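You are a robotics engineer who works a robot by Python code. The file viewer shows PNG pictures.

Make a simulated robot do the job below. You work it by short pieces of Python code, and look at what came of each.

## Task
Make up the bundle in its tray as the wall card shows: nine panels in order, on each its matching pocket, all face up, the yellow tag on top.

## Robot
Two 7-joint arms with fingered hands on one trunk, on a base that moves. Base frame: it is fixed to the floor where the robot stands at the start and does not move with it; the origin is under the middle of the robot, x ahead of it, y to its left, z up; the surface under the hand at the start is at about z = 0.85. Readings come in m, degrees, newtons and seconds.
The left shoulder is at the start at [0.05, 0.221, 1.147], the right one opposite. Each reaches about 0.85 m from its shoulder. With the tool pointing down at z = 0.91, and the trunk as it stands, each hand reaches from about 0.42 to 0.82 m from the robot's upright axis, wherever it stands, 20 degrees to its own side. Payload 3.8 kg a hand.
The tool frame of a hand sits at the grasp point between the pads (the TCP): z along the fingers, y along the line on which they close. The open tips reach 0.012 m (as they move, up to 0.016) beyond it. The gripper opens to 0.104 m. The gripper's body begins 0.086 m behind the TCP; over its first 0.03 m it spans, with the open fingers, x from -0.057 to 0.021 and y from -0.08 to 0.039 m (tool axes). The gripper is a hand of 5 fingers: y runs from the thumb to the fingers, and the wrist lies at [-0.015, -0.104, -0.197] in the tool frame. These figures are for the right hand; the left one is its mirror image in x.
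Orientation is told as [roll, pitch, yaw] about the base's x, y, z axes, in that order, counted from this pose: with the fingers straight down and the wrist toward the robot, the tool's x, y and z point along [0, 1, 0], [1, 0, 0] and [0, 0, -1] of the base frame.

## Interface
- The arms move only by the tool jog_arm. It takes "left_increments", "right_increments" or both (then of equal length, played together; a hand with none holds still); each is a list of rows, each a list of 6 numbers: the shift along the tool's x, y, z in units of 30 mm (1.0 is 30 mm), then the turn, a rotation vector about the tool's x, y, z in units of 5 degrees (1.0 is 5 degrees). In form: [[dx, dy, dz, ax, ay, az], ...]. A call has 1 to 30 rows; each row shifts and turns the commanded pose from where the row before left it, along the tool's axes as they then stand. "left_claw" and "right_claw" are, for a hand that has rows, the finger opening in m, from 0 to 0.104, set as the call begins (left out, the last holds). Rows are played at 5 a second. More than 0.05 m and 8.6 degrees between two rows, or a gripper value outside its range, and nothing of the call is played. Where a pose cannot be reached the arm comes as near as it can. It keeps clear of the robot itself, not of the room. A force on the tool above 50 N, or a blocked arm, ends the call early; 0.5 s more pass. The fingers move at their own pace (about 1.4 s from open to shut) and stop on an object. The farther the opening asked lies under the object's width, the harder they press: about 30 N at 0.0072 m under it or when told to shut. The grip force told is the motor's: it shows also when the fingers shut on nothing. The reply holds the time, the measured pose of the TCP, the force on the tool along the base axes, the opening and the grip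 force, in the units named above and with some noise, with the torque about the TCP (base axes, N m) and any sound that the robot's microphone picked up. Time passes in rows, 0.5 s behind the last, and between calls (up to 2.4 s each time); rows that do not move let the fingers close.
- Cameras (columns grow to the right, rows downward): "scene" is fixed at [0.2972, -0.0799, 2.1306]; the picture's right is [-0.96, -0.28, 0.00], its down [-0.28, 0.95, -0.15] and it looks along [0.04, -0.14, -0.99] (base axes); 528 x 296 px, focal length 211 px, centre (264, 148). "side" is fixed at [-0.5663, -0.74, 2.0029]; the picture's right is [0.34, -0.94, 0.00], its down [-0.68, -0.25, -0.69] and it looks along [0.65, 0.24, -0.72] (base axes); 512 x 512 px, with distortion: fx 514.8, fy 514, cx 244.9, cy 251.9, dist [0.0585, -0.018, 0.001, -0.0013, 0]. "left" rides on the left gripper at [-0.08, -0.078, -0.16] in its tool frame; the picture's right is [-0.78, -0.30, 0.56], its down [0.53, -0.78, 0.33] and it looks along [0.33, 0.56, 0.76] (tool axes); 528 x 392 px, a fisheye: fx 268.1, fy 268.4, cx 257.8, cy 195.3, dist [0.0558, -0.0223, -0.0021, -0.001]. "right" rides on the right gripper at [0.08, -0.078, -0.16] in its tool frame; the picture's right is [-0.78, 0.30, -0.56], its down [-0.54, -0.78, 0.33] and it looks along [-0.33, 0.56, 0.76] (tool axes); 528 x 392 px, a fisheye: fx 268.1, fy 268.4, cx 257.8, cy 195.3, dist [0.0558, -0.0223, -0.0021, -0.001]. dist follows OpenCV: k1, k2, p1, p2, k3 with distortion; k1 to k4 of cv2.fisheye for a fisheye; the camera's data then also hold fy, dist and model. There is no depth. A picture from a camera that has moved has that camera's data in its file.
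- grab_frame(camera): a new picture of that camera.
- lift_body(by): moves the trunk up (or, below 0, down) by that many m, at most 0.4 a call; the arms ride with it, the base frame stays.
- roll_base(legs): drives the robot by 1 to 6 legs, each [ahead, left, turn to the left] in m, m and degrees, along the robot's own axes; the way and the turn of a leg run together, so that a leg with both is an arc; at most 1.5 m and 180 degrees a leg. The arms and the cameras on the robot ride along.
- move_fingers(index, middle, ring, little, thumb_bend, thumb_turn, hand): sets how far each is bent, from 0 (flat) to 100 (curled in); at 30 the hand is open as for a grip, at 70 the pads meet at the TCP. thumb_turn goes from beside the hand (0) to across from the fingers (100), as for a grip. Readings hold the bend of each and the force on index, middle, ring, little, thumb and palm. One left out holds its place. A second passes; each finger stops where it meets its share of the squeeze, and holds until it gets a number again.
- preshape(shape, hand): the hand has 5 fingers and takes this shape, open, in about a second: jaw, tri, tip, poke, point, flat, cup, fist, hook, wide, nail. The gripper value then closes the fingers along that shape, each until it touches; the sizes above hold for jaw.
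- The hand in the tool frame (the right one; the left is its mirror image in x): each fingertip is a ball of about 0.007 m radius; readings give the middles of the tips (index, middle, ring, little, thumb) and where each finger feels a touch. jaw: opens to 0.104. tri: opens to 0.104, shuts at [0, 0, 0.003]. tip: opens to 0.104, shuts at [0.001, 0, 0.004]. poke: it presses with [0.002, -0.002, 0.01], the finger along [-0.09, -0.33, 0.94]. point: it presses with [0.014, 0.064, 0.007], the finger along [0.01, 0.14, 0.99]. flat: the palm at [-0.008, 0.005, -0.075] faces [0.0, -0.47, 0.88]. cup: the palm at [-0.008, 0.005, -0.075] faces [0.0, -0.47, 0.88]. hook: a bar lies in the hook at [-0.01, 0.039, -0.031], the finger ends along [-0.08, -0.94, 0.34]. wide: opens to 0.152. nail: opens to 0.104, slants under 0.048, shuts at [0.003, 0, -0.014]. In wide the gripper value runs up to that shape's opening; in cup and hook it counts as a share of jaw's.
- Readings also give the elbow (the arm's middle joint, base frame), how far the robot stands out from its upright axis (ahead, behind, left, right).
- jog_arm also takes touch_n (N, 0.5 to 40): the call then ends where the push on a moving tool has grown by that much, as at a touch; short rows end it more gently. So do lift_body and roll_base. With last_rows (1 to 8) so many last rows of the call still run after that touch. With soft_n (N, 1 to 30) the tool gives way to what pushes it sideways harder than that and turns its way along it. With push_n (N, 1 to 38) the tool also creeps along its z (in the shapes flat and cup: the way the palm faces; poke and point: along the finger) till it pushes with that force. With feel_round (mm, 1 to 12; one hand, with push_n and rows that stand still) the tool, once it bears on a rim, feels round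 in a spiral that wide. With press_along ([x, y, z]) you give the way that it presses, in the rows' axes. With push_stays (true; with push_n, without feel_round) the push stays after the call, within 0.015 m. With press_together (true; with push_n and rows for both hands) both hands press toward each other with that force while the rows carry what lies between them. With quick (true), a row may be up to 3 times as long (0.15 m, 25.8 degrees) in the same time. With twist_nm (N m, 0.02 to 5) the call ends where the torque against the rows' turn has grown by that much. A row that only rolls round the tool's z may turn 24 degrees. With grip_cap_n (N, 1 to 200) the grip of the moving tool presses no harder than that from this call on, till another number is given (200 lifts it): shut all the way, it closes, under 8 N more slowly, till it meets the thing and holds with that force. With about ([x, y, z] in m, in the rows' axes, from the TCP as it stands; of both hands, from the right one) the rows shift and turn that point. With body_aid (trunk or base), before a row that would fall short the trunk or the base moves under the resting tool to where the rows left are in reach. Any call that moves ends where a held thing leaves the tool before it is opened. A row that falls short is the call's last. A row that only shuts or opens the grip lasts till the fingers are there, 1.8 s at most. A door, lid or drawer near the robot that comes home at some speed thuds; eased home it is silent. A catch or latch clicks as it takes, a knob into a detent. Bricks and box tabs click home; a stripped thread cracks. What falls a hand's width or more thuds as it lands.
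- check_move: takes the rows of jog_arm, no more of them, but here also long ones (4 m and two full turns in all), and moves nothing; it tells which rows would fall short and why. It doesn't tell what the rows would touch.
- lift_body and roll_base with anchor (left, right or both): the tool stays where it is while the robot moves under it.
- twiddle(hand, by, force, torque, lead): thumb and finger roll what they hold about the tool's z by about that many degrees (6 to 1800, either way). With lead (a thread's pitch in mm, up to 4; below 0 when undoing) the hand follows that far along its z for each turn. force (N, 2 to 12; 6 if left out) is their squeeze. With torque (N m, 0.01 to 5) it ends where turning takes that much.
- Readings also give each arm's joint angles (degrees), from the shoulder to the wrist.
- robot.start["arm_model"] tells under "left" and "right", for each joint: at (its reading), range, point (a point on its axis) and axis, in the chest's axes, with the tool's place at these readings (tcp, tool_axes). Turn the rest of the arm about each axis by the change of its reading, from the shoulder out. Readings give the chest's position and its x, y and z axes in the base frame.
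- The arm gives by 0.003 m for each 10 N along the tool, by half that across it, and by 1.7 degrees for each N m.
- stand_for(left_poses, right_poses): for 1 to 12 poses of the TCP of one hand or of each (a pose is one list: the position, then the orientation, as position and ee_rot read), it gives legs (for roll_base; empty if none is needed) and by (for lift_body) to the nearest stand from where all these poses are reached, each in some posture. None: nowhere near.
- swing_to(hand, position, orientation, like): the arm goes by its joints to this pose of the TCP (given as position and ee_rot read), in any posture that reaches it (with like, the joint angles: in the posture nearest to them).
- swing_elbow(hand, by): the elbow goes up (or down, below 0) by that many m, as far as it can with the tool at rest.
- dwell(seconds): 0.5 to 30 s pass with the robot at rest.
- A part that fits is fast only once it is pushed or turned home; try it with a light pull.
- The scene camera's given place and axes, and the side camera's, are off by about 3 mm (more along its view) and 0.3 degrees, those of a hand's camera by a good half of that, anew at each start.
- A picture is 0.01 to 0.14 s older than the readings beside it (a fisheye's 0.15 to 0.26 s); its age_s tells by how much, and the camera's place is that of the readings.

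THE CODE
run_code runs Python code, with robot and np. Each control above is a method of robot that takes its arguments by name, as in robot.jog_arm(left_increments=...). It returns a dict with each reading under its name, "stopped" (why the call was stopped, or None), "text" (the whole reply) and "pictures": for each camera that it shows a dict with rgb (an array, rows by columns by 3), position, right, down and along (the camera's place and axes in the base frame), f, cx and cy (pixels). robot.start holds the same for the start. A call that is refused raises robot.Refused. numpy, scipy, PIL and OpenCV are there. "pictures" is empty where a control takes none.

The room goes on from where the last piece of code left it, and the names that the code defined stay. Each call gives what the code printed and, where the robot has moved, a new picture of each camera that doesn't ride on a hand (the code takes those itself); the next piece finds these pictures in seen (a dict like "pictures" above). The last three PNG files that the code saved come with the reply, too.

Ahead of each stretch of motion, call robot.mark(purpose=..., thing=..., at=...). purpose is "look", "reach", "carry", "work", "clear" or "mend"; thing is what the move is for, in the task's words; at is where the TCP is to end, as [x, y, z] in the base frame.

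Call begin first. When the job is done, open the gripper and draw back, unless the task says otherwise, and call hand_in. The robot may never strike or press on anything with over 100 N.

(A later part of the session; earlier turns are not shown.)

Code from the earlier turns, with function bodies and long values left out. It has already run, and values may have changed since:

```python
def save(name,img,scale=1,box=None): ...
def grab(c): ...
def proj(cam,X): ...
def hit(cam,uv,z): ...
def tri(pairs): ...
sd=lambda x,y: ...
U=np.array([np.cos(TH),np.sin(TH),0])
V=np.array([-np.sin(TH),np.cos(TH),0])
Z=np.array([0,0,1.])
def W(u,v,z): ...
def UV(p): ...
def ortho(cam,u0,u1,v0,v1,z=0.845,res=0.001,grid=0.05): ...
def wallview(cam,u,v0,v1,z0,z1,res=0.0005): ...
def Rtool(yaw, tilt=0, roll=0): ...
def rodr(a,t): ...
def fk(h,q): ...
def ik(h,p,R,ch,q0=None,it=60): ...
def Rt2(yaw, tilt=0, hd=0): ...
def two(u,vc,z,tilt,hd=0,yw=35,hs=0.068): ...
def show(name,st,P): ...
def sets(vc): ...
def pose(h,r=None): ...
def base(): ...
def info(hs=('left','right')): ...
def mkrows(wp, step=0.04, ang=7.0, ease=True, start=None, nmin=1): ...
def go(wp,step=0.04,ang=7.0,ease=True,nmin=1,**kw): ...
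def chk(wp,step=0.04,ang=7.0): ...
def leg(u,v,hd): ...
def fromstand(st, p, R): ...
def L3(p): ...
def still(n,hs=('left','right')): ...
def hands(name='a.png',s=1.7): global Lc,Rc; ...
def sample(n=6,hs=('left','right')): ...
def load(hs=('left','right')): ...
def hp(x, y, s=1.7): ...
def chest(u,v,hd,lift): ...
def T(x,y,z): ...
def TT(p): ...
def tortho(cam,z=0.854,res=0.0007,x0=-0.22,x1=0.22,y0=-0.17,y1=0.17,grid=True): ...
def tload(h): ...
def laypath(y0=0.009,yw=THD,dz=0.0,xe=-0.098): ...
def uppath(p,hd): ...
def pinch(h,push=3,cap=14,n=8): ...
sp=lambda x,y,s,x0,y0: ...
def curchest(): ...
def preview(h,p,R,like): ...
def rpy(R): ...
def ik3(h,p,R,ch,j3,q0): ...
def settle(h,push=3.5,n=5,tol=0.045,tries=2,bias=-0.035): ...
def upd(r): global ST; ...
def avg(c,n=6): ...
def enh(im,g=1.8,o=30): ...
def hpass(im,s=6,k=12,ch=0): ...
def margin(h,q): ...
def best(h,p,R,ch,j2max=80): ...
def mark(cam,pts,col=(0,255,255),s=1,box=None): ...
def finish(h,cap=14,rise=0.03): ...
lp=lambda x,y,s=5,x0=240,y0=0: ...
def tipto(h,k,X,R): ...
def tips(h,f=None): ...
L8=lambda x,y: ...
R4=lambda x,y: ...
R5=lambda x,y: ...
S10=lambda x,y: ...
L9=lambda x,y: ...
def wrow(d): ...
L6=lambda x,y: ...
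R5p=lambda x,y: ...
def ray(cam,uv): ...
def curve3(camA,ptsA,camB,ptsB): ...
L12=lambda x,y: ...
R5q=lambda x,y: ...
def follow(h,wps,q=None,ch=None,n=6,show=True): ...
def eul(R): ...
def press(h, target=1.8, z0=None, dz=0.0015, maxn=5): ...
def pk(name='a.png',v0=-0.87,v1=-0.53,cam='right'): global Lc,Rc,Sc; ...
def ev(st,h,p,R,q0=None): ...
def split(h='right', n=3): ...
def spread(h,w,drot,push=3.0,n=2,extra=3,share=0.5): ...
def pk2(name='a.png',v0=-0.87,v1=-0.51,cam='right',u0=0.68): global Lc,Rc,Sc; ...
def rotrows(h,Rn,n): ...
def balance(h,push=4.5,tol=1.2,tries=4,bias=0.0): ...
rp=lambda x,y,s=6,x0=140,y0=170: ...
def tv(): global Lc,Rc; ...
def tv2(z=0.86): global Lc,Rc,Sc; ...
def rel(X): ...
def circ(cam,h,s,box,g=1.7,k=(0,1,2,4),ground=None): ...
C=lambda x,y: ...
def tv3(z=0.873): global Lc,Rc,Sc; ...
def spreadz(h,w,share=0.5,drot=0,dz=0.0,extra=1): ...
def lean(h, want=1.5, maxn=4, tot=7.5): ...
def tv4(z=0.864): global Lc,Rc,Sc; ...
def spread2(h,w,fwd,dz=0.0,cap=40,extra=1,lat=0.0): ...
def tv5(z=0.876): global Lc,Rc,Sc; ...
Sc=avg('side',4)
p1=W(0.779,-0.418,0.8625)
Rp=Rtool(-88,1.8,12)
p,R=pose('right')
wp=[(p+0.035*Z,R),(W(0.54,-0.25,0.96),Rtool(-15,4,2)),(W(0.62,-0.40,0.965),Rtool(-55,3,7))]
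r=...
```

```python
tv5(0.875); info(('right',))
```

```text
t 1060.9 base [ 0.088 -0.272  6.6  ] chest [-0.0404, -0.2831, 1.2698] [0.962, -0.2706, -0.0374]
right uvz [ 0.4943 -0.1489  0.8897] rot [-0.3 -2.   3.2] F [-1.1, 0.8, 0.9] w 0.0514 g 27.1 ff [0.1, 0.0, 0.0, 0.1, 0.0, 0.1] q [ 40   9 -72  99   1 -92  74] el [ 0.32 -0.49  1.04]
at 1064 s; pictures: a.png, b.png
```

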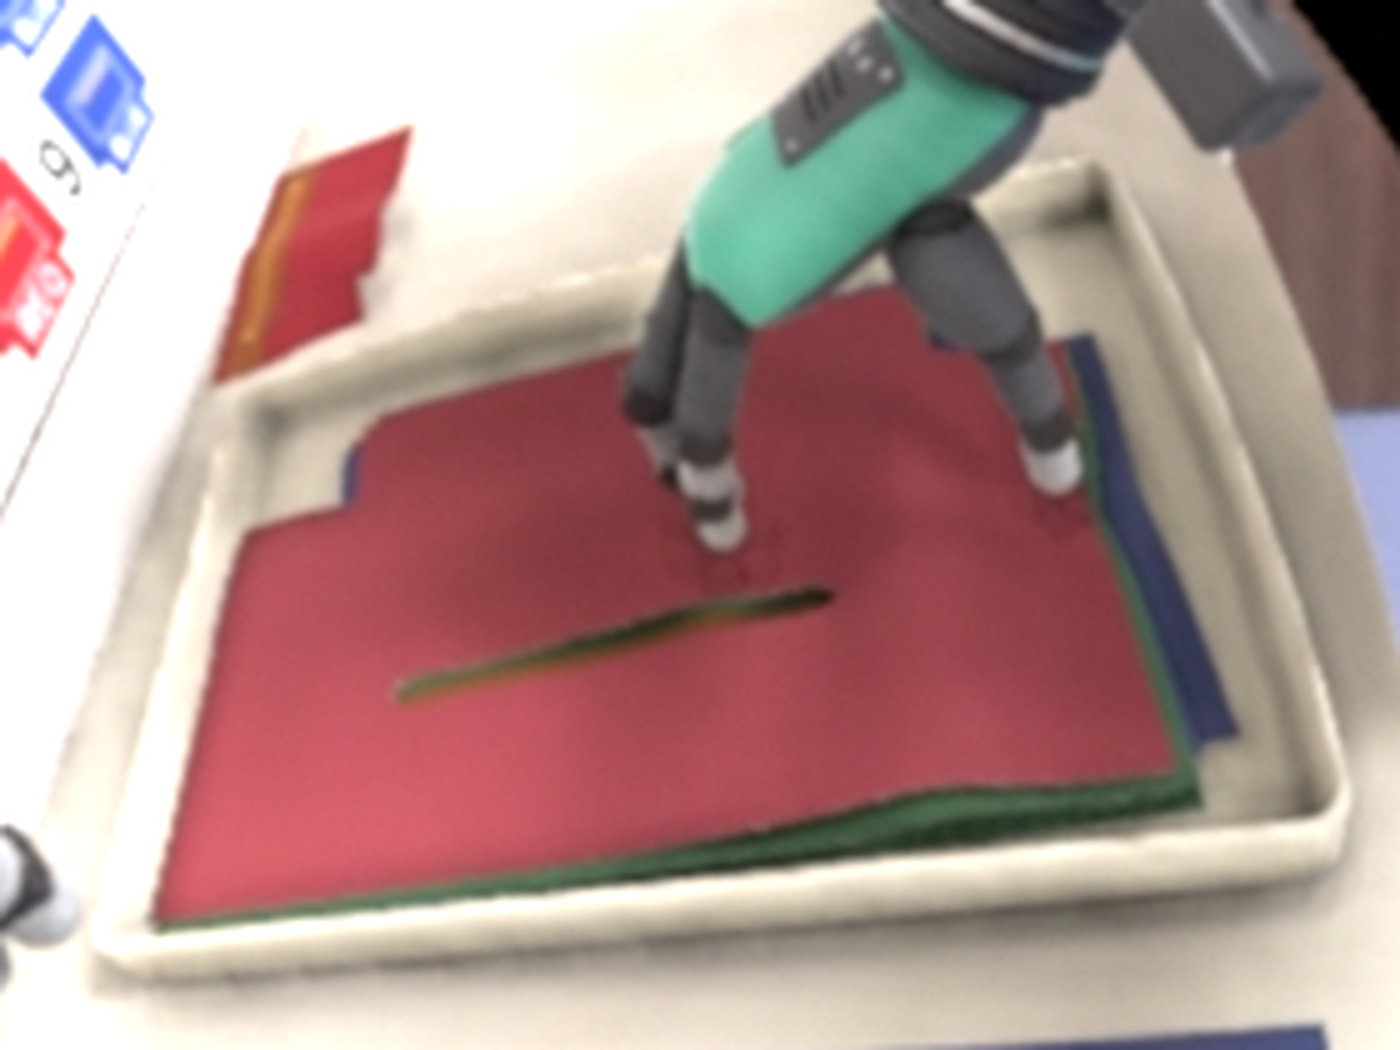

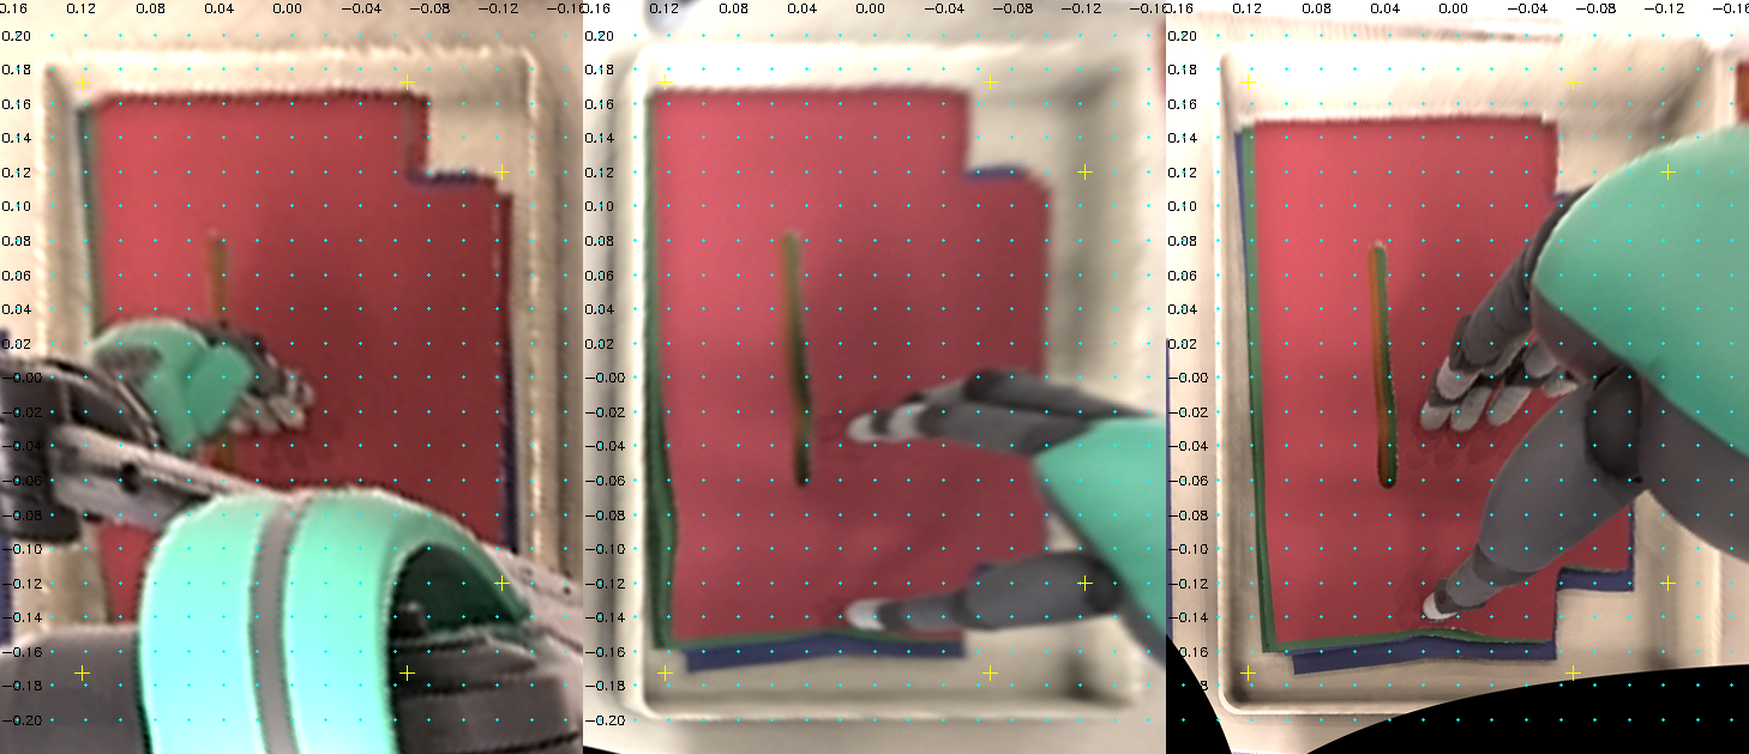

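```python
p,R=pose('right')
wp=[(p+0.03*Z,R),(W(0.54,-0.25,0.96),Rtool(-15,4,2)),(W(0.62,-0.40,0.965),Rtool(-55,3,7))]
r=go({'right':wp})
print(r['stopped'])
if r['stopped'] is None:
    S3=(0.112,-0.262,15)
    lg=leg(*S3); print(lg)
    r=upd(robot.roll_base(legs=[lg],anchor='left')); print(r['stopped'])
info()
wp=[(p1+0.07*Z-0.012*U+0.01*V,Rtool(-84,1.8,12)),(p1+0.012*Z,Rp)]
_=chk({'right':wp+[(p1,Rp)]})
```

```text
None
[0.025158614229606642, 0.005382995808111011, 8.4]
None
t 1070.7 base [ 0.114 -0.269 14.7  ] chest [-0.0151, -0.2852, 1.2703] [0.9912, -0.127, -0.037]
left uvz [0.5704 0.1283 1.0432] rot [ -0.2  -8.3 -53.4] F [0.8, -0.1, 0.0] w 0.0967 g 0.0 ff [0.1, 0.1, 0.0, 0.0, 0.0, 0.1] q [ 47  44 -24  78  89 -84 -55] el [0.2  0.19 1.13]
right uvz [ 0.6551 -0.3107  0.9668] rot [  7.1  -2.9 -46.8] F [0.4, -0.1, 0.0] w 0.0901 g 0.0 ff [0.0, 0.0, 0.0, 0.0, 0.0, 0.0] q [  38   24  -43  102    0 -113   95] el [ 0.39 -0.52  1.06]
every row is in reach
right fingertips at the last pose, as now bent (base frame): [[0.552, -0.731, 0.861], [0.536, -0.725, 0.857], [0.52, -0.719, 0.858], [0.503, -0.714, 0.87], [0.582, -0.632, 0.857]]
at 1071 s; pictures: scene, side
```

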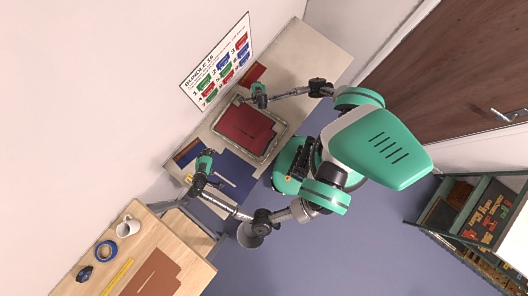

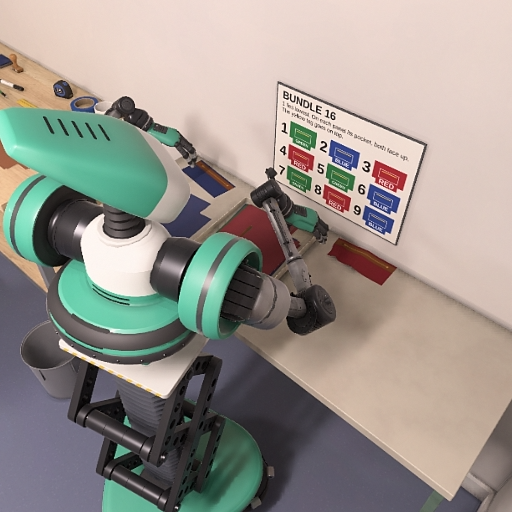

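```python
r=go({'right':wp},step=0.03,ang=6,right_claw=0.088)
print(r['stopped']); info(('right',)); hands('a.png'); print([t.round(4) for t in tips('right')])
```

```text
None
t 1075.4 base [ 0.114 -0.269 14.7  ] chest [-0.0148, -0.2847, 1.2703] [0.9912, -0.1273, -0.0373]
right uvz [ 0.7798 -0.4165  0.8735] rot [ 11.8  -1.7 -88.3] F [-0.1, 0.0, 0.2] w 0.0901 g 0.1 ff [0.0, 0.0, 0.0, 0.1, 0.1, 0.0] q [ 51  11 -32  46  -9 -96 119] el [ 0.43 -0.45  1.1 ]
[array([ 0.788 , -0.4668,  0.8715]), array([ 0.771 , -0.4675,  0.8692]), array([ 0.7544, -0.4686,  0.8691]), array([ 0.7356, -0.4696,  0.882 ]), array([ 0.7795, -0.3649,  0.8688])]
at 1076 s; pictures: scene, side, a.png
```

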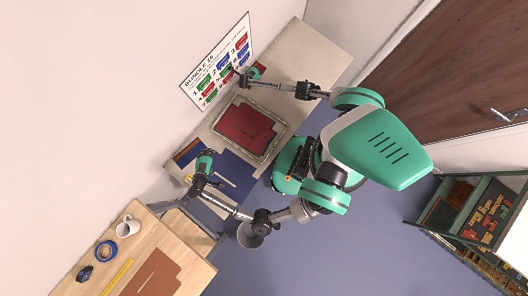

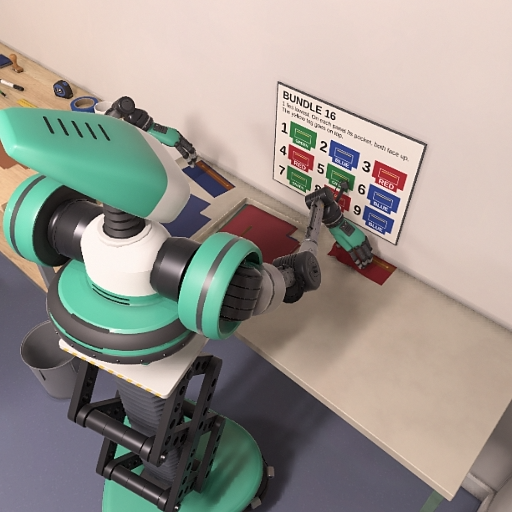

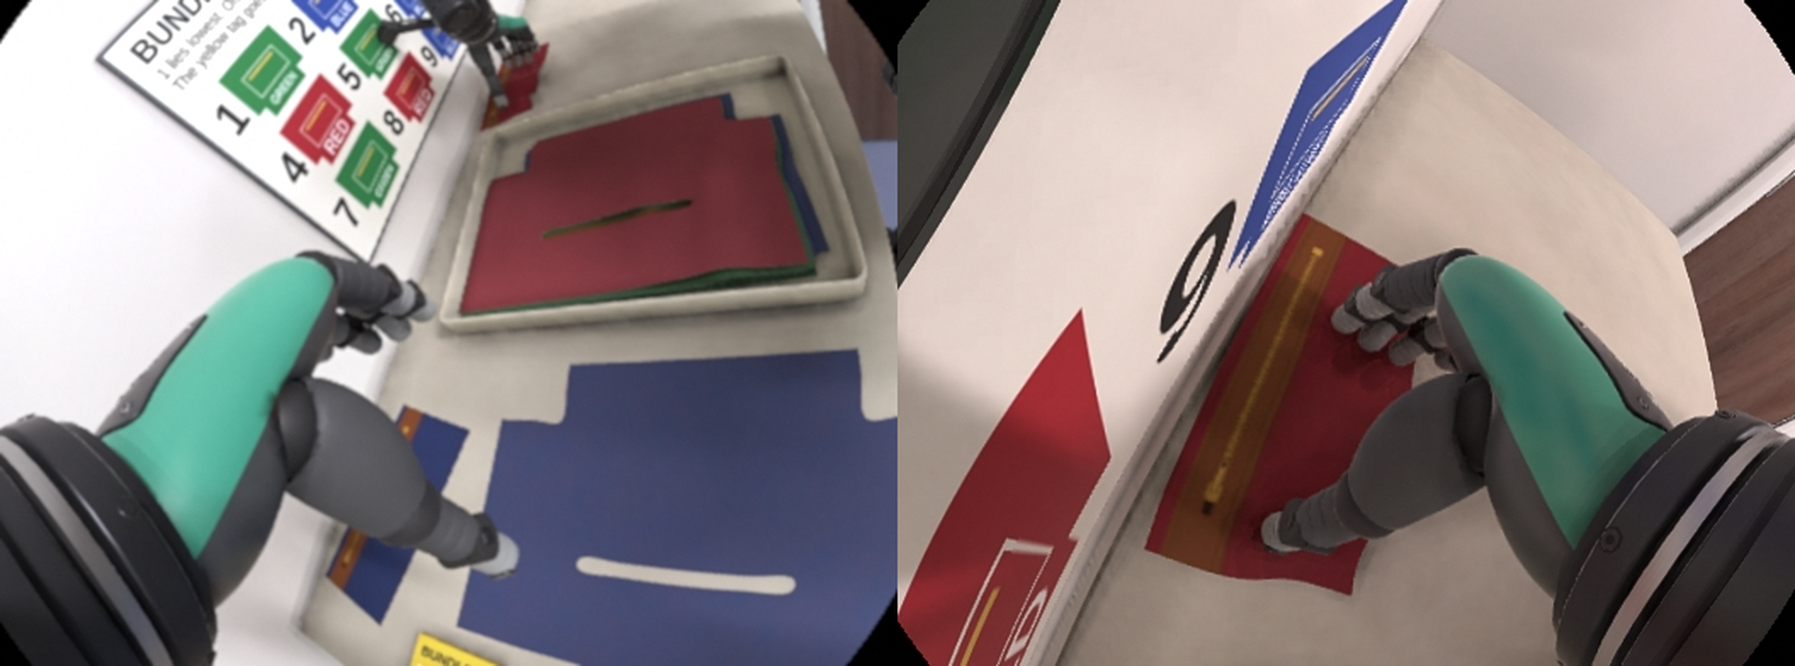

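```python
press('right',3.5,z0=0.8615)
split('right'); info(('right',))
```

```text
press z 0.8626 F 2.62 tx -0.009
  F 2.72 tx -0.009 thumb 1.24 fingers 1.48 Fuv [0.2  0.03] w 0.09 tips [[np.float64(0.7708), np.float64(-0.4696), np.float64(0.8584)], [np.float64(0.7542), np.float64(-0.4708), np.float64(0.8583)], [np.float64(0.7776), np.float64(-0.366), np.float64(0.8579)]]
t 1079.6 base [ 0.114 -0.269 14.7  ] chest [-0.0155, -0.2849, 1.2692] [0.9912, -0.1273, -0.037]
right uvz [ 0.7795 -0.4186  0.8626] rot [ 11.9  -1.9 -88.1] F [-0.1, -0.6, 2.5] w 0.09 g 0.0 ff [0.1, 0.2, 0.1, 0.0, 0.0, 0.0] q [ 51  11 -32  44  -9 -94 120] el [ 0.43 -0.45  1.1 ]
at 1080 s; pictures: scene, side
```

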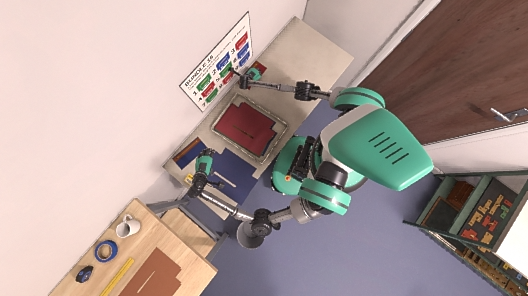

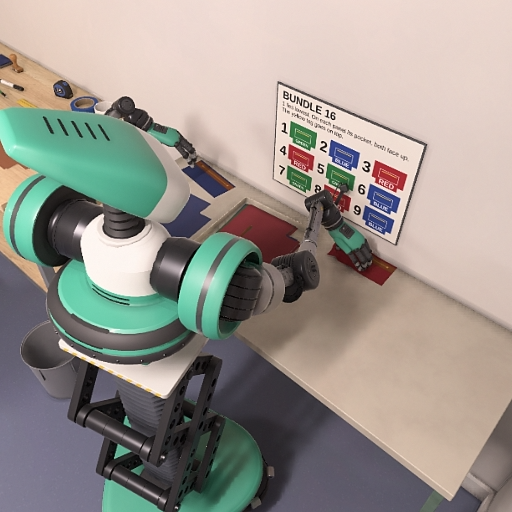

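```python
robot.mark(purpose="work",thing="pinch up red pocket",at=list(map(float,pose('right')[0])))
r=upd(robot.jog_arm(right_increments=[[0,0,0.0005/0.03,0,0,0],[0]*6],right_claw=0.058))
still(2,('right',)) if False else None
split('right'); info(('right',)); Rc=grab('right'); save('a.png',enh(Rc['rgb'],2,10),4,(100,90,380,380))
```

```text
F 4.80 tx -0.149 thumb 0.20 fingers 4.60 Fuv [ 0.08 -0.72] w 0.0415 tips [[np.float64(0.7688), np.float64(-0.4506), np.float64(0.8603)], [np.float64(0.7521), np.float64(-0.455), np.float64(0.8587)], [np.float64(0.7797), np.float64(-0.4055), np.float64(0.8647)]]
t 1080.8 base [ 0.114 -0.269 14.7  ] chest [-0.0156, -0.2849, 1.2692] [0.9912, -0.1274, -0.0369]
right uvz [ 0.7786 -0.4173  0.8637] rot [ 11.8  -1.9 -88.2] F [-0.2, -0.7, 4.8] w 0.0415 g 19.5 ff [0.0, 0.0, 2.1, 0.0, 0.1, 0.0] q [ 51  11 -32  44  -9 -94 120] el [ 0.43 -0.45  1.1 ]
at 1081 s; pictures: scene, side, a.png
```

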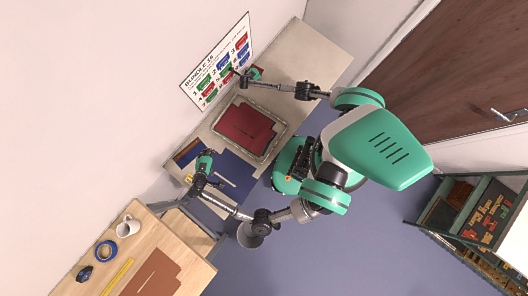

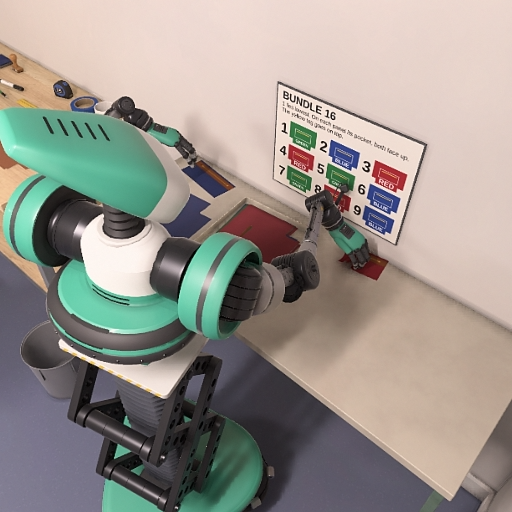

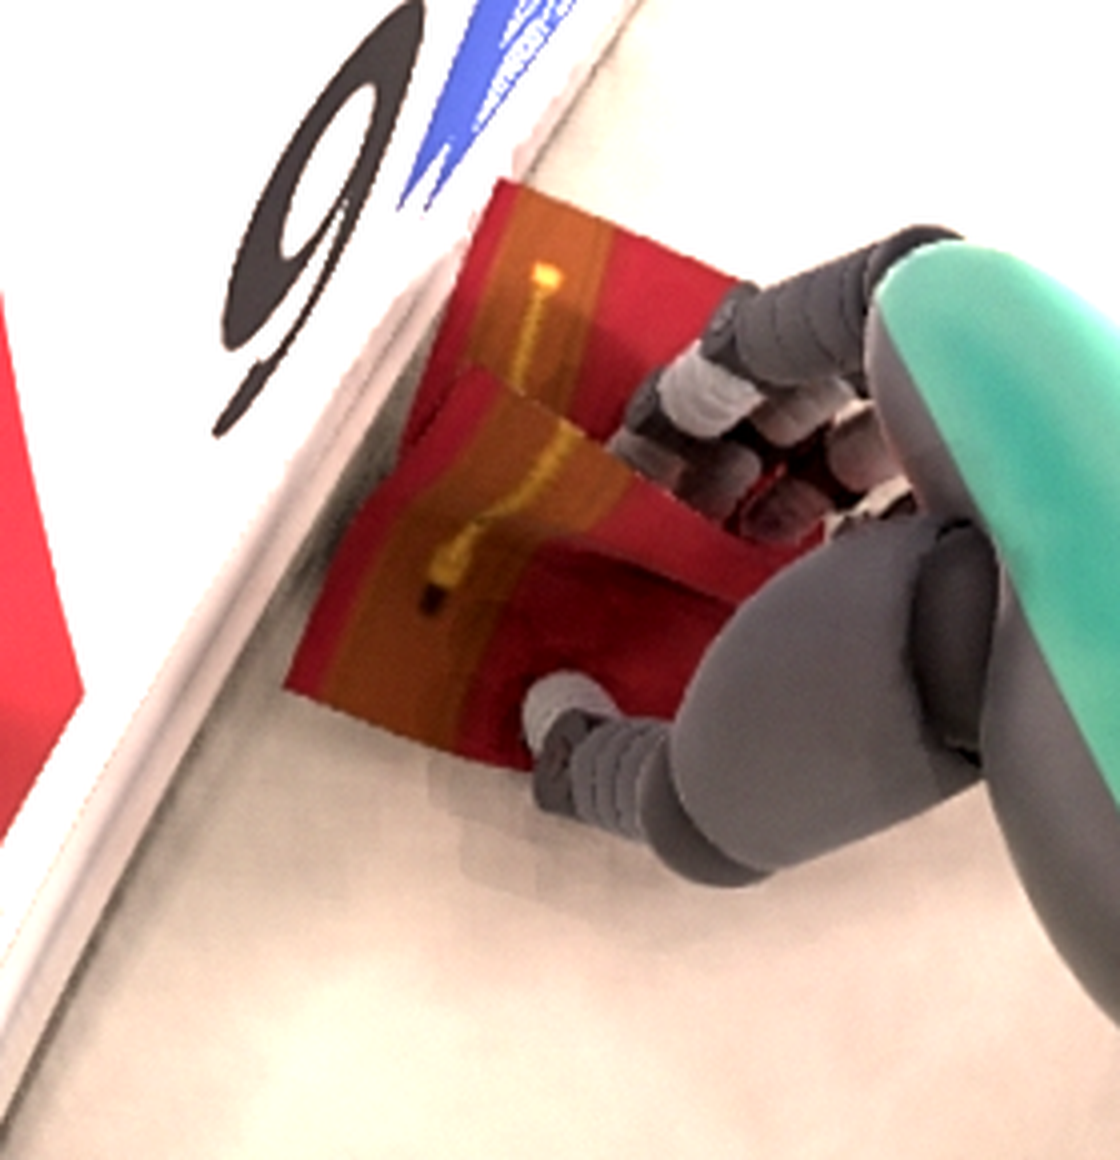

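```python
finish('right',cap=6,rise=0.03)
info(('right',)); Rc=grab('right'); save('a.png',enh(Rc['rgb'],2,10),4,(100,90,380,380))
```

```text
w 0.012 5.5 [ 3.604 -0.052]
  w 0.0086 6.2 [ 4.387 -0.015]
t 1085.7 base [ 0.114 -0.269 14.7  ] chest [-0.016, -0.2849, 1.2692] [0.9912, -0.1273, -0.0365]
right uvz [ 0.7781 -0.4182  0.8638] rot [ 11.7  -1.7 -88.1] F [-0.5, -1.1, 4.5] w 0.0086 g 6.2 ff [0.0, 0.1, 1.0, 0.0, 0.1, 0.0] q [ 51  11 -32  44  -9 -94 120] el [ 0.43 -0.45  1.1 ]
at 1086 s; pictures: scene, side, a.png
```

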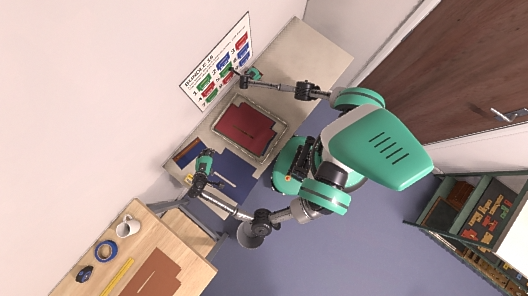

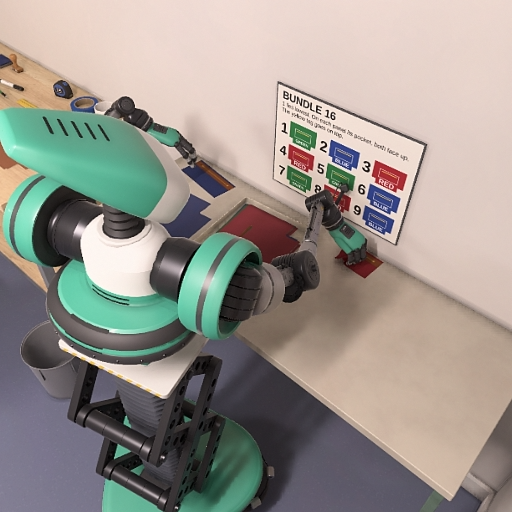

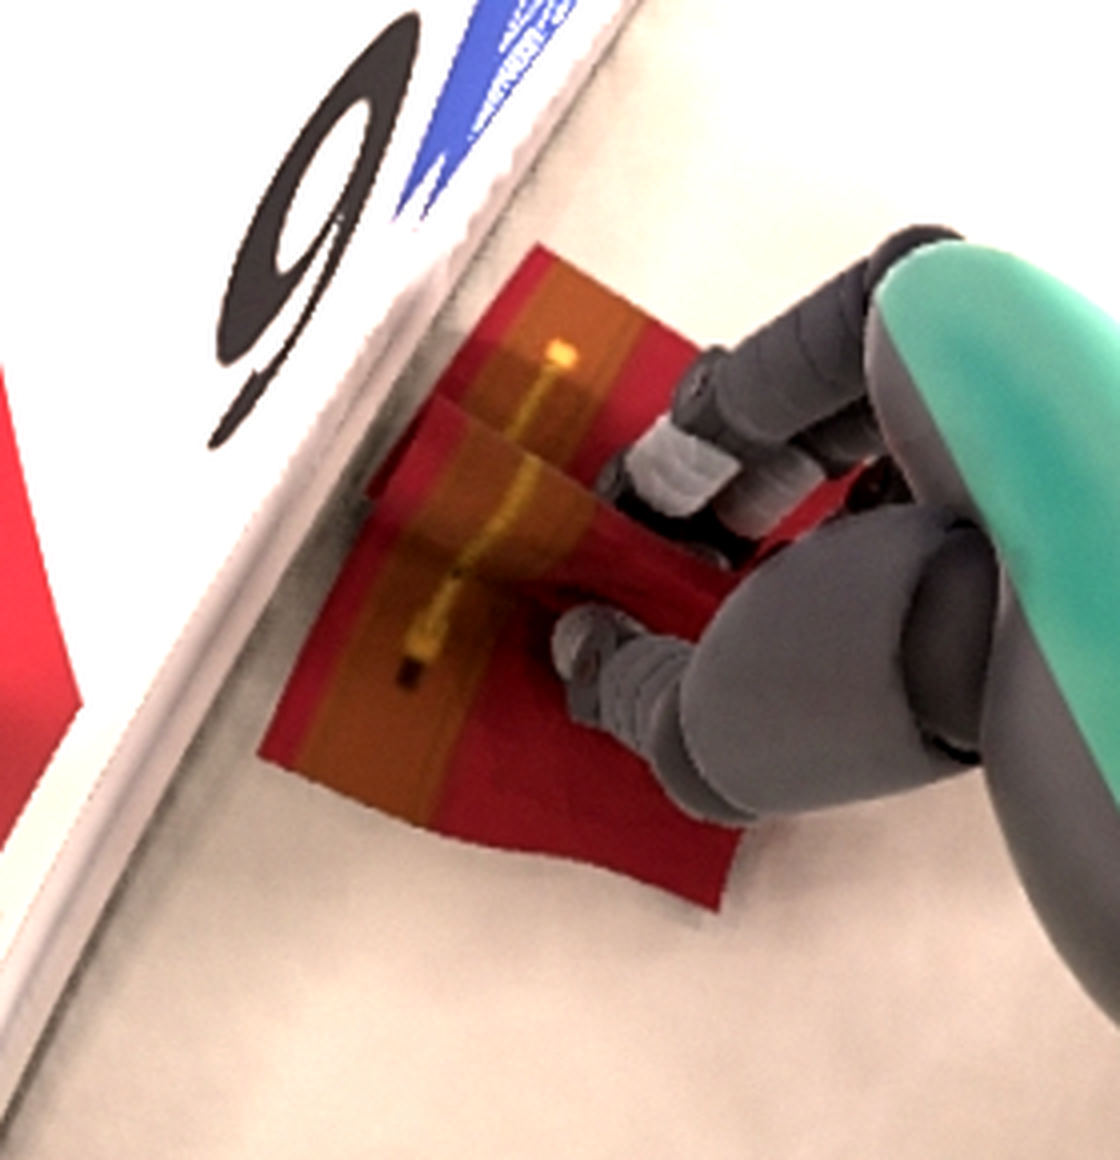

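```python
p,R=pose('right')
pH=T(0.04,0.02,1.0); RH=Rtool(9,10,11)
robot.mark(purpose="carry",thing="red pocket onto panel 8",at=list(map(float,pH)))
d=R.T@Z/0.03
r=upd(robot.jog_arm(right_increments=[[*map(float,d*0.001),0,0,0]]*4+[[*map(float,d*0.002),0,0,0]]*2+[[*map(float,R.T@(0.008*Z-0.003*U)/0.03),0,0,0]]*5,grip_cap_n=6))
print(r['stopped']); info(('right',)); Rc=grab('right'); save('a.png',enh(Rc['rgb'],2,10),4,(100,90,380,380))
```

```text
None
t 1088.8 base [ 0.114 -0.269 14.7  ] chest [-0.0151, -0.2854, 1.2679] [0.9911, -0.1273, -0.0377]
right uvz [ 0.7645 -0.4161  0.9096] rot [ 11.8  -1.7 -88.2] F [-0.5, -0.3, 0.5] w 0.0062 g 2.9 ff [0.0, 0.0, 0.0, 0.1, 0.0, 0.0] q [  49   16  -33   59   -6 -105  118] el [ 0.42 -0.48  1.09]
at 1089 s; pictures: scene, side, a.png
```

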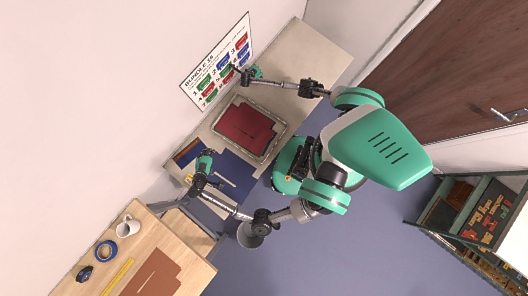

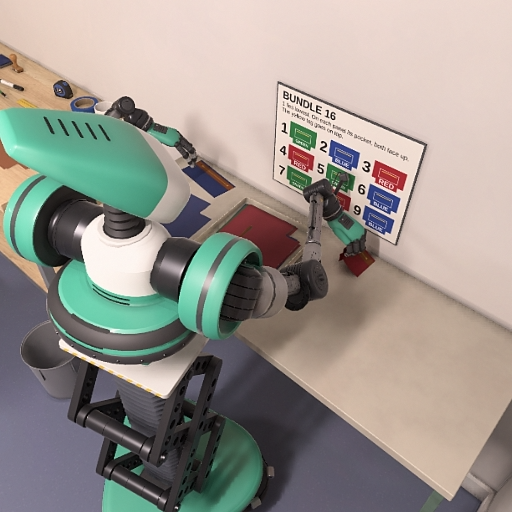

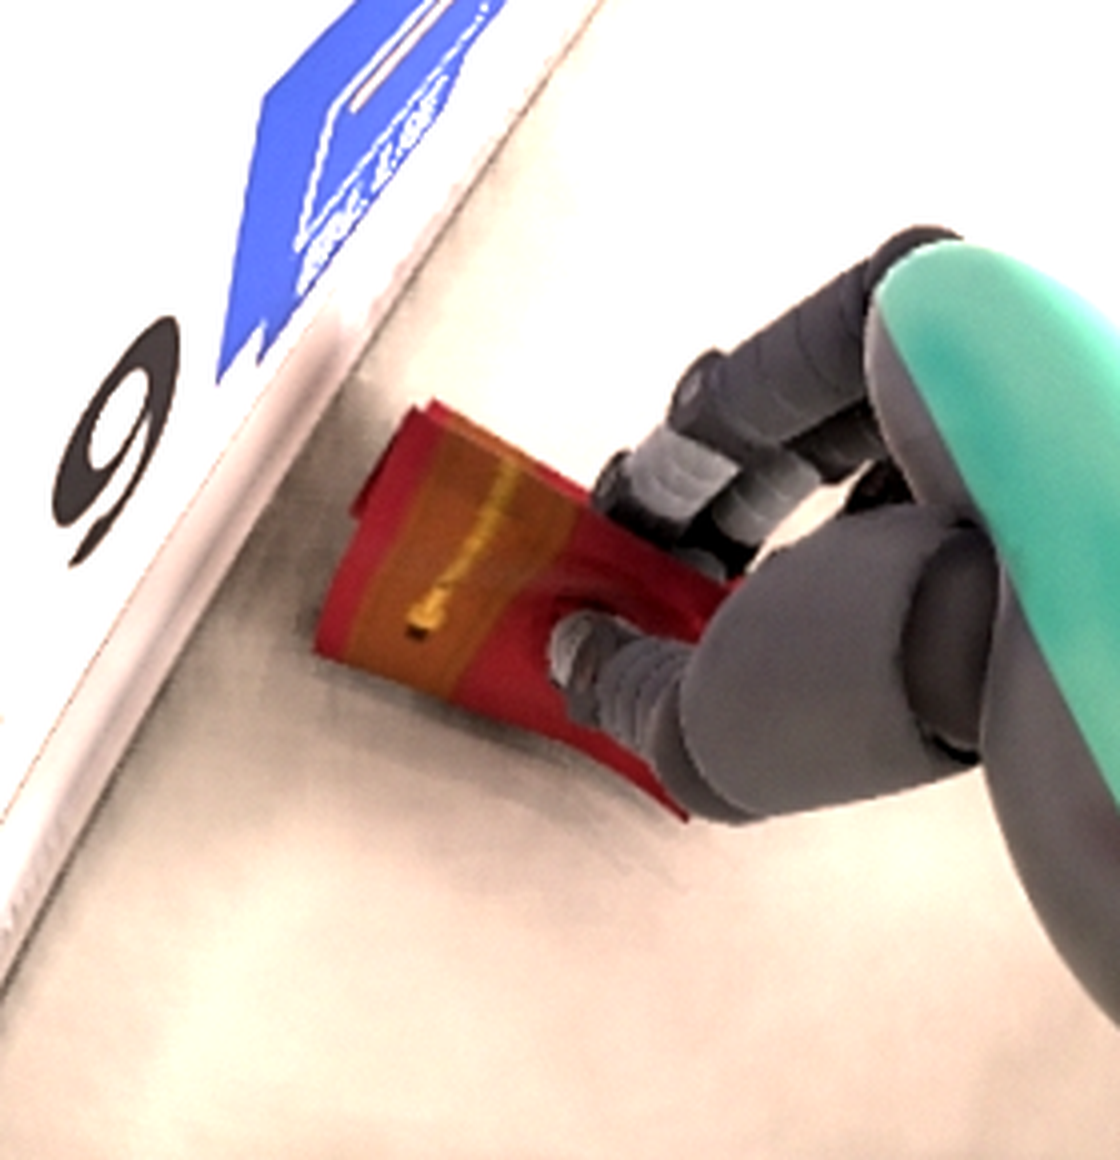

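```python
wp=[(W(0.735,-0.40,0.97),Rtool(-76,4,11)),(W(0.68,-0.30,1.005),Rtool(-42,7,11)),(pH,RH)]
c=chk({'right':wp},step=0.025,ang=5)
if 'every row' in c['text']:
    r=go({'right':wp},step=0.025,ang=5,grip_cap_n=6)
    print(r['stopped']); info(('right',)); print(TT(pose('right')[0]))
    Lc=avg('left',3);Rc=avg('right',2);Sc=avg('side',3)
    save('a.png',enh(Lc['rgb'],1.8,10),7,(250,0,420,170))
    save('b.png',enh(Sc['rgb'],1.8,10),7,(195,170,315,290))
    save('c.png',enh(Rc['rgb'],2,10),3,(60,90,380,380))
```

```text
every row is in reach
right fingertips at the last pose, as now bent (base frame): [[0.529, -0.354, 0.999], [0.527, -0.371, 0.996], [0.519, -0.387, 0.995], [0.516, -0.403, 1.005], [0.514, -0.356, 0.997]]
None
t 1095.8 base [ 0.114 -0.269 14.7  ] chest [-0.0158, -0.2862, 1.2698] [0.9912, -0.1273, -0.037]
right uvz [ 0.6175 -0.1365  1.0002] rot [11.  -9.9  9.1] F [0.1, 0.7, 0.1] w 0.0048 g 3.2 ff [0.1, 0.2, 0.1, 0.0, 0.0, 0.0] q [ 44  23 -54 108  10 -82  67] el [ 0.4  -0.51  1.07]
[0.03894901 0.01771214 1.0002    ]
at 1097 s; pictures: scene, side, a.png, b.png, c.png
```

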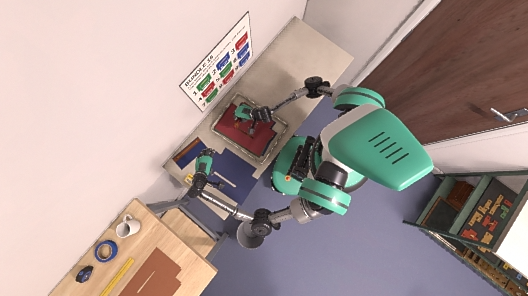

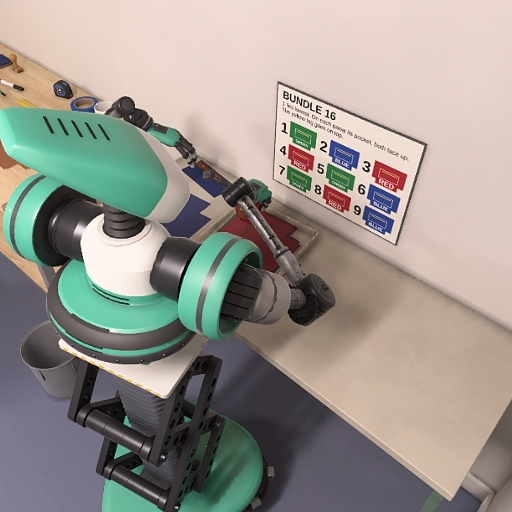

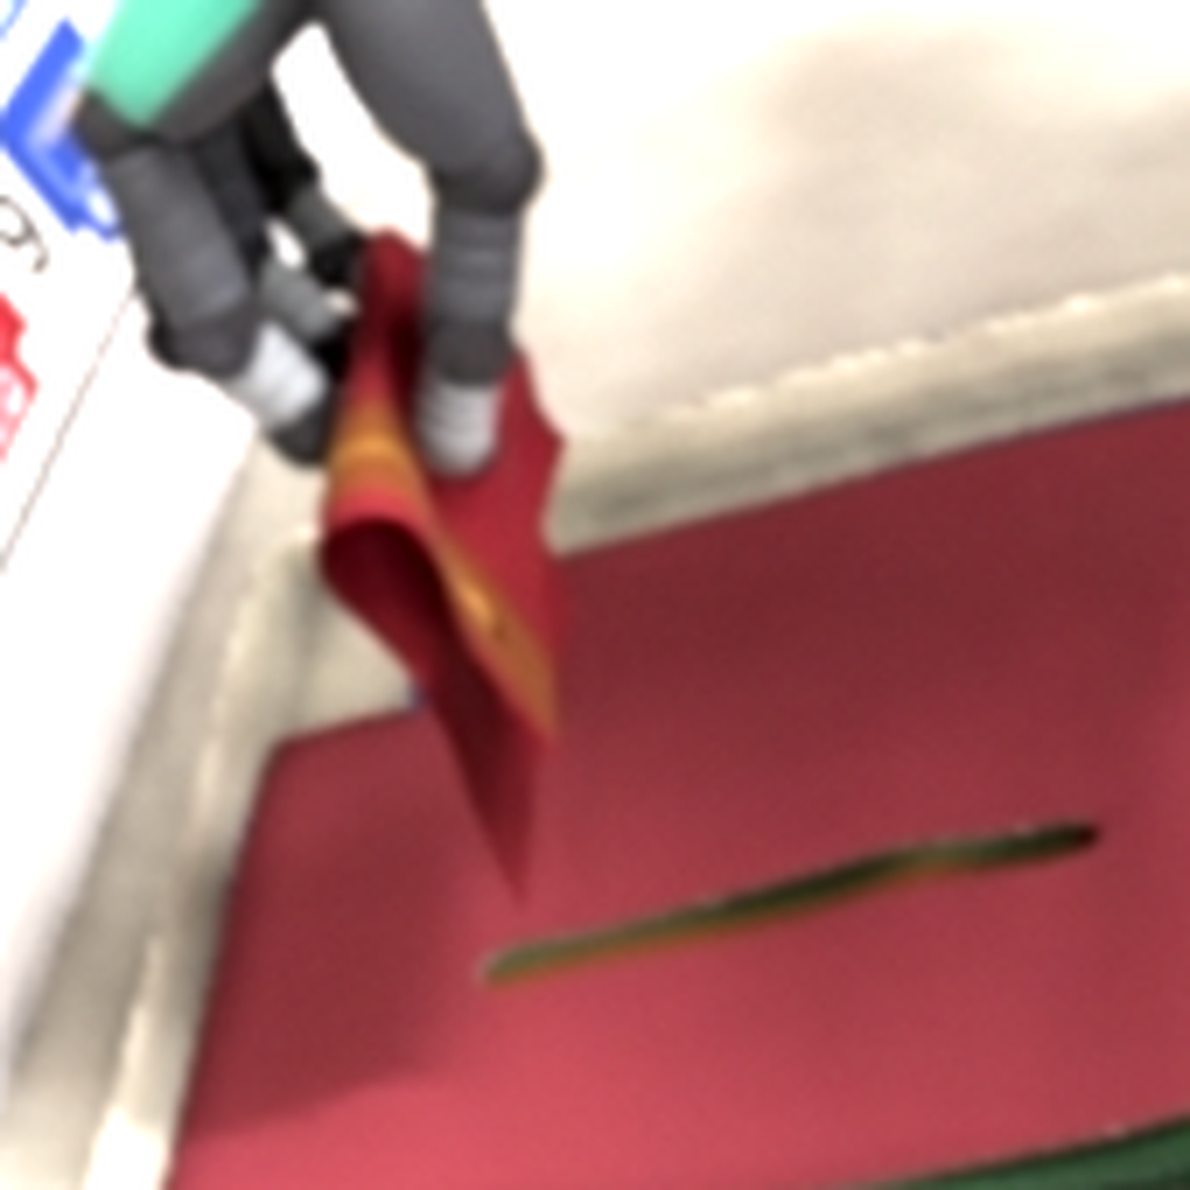

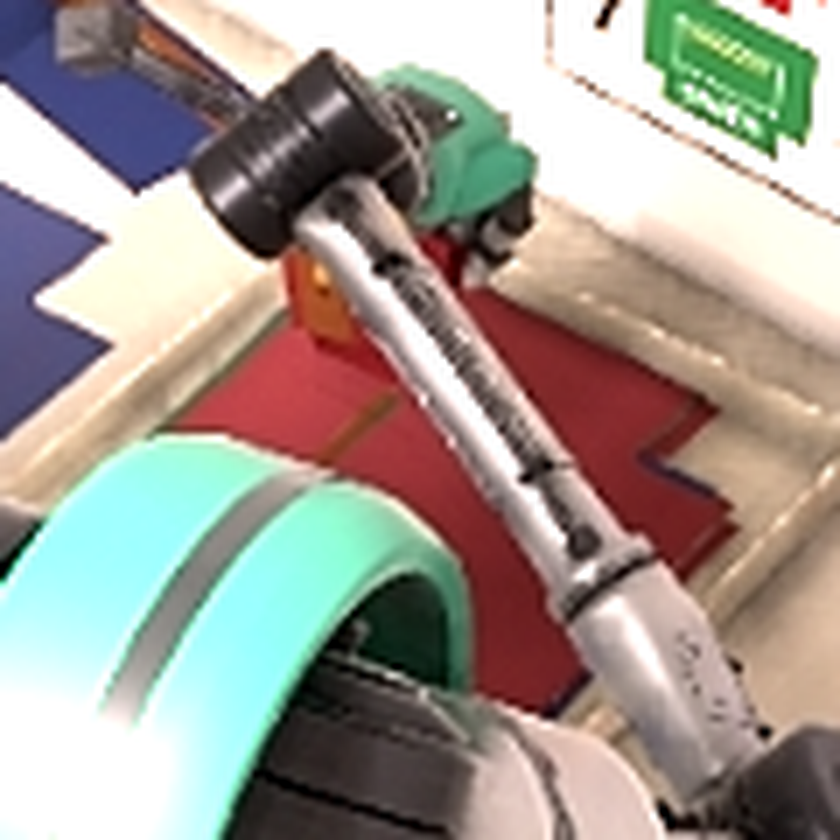

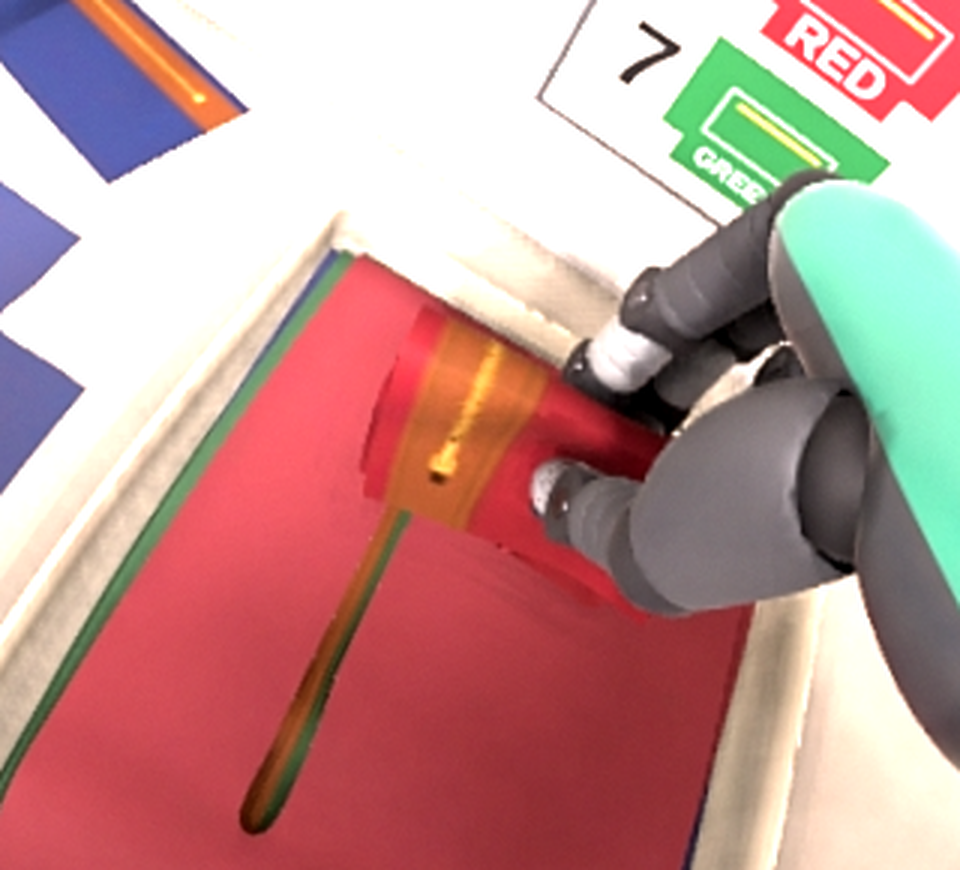

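```python
N=tri([lp(552,750,7,250,0),rp(365,495,3,60,90),sp(300,330,7,195,170)]); print('near-left',TT(N[0]),N[1])
N2=tri([lp(565,440,7,250,0),rp(650,622,3,60,90)]); print('near-right',TT(N2[0]),N2[1])
for z in (0.89,0.90,0.91,0.92):
    c,uv=lp(522,900,7,250,0); P=hit(c,uv,z); print(z,TT(P).round(4), (proj(Rc,P)-[60,90])*3,(proj(Sc,P)-[195,170])*7)
print(TT(pose('right')[0]))
save('b.png',enh(Sc['rgb'],3,25),14,(228,200,270,240))
```

```text
near-left [0.03071263 0.05740702 0.94474846] [array([1.1, 0.7]), array([1.3, 0.4]), array([ 0. , -0.5])]
near-right [ 0.02983023 -0.02806094  0.96044375] [array([-0.3, -0. ]), array([-0.3,  0.6])]
0.89 [0.067  0.0431 0.89  ] [414.8631218 494.032529 ] [373.42608707 383.97711509]
0.9 [0.0612 0.0525 0.9   ] [391.93869179 482.60566626] [348.9189207  365.90148201]
0.91 [0.0553 0.062  0.91  ] [367.10089547 470.0540216 ] [324.2153843  347.68028748]
0.92 [0.0495 0.0714 0.92  ] [340.15736272 456.2339332 ] [299.31247459 329.31130137]
[0.03894901 0.01771214 1.0002    ]
at 1097 s; pictures: b.png
```

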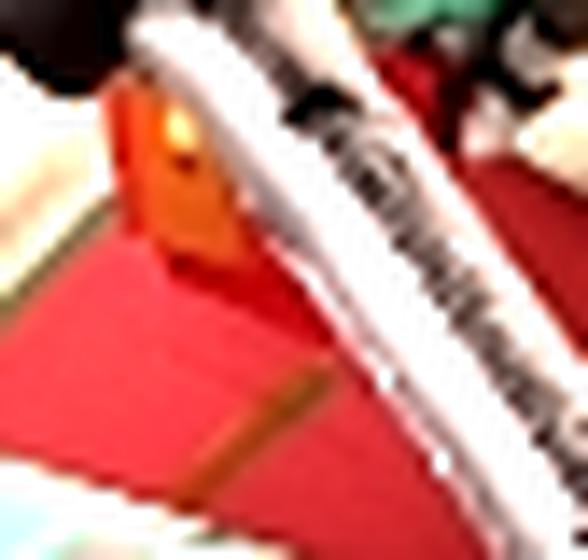

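```python
robot.mark(purpose="carry",thing="red pocket onto panel 8",at=list(map(float,T(-0.031,0.018,0.89))))
wp=[(T(0.044,0.02,0.975),Rtool(9,11,11)),(T(0.042,0.02,0.961),Rtool(9,11,11)),(T(0.02,0.02,0.949),Rtool(9,5,11)),(T(-0.010,0.019,0.941),Rtool(9,-8,11)),(T(-0.031,0.018,0.935),Rtool(8.5,-18,11))]
r=go({'right':wp},step=0.01,ang=3,grip_cap_n=6)
print(r['stopped']); info(('right',)); print(TT(pose('right')[0])); tv5(0.878)
```

```text
None
t 1100.5 base [ 0.114 -0.269 14.7  ] chest [-0.0156, -0.2857, 1.2695] [0.9912, -0.1273, -0.0376]
right uvz [ 0.5475 -0.1413  0.9339] rot [10.9 17.7  8.8] F [-0.4, 1.1, -0.5] w 0.0048 g 3.1 ff [0.0, 0.0, 0.0, 0.1, 0.0, 0.1] q [ 41  19 -51 101  30 -92  65] el [ 0.39 -0.49  1.06]
[-0.03128483  0.01802395  0.9339    ]
at 1102 s; pictures: scene, side, a.png, b.png
```

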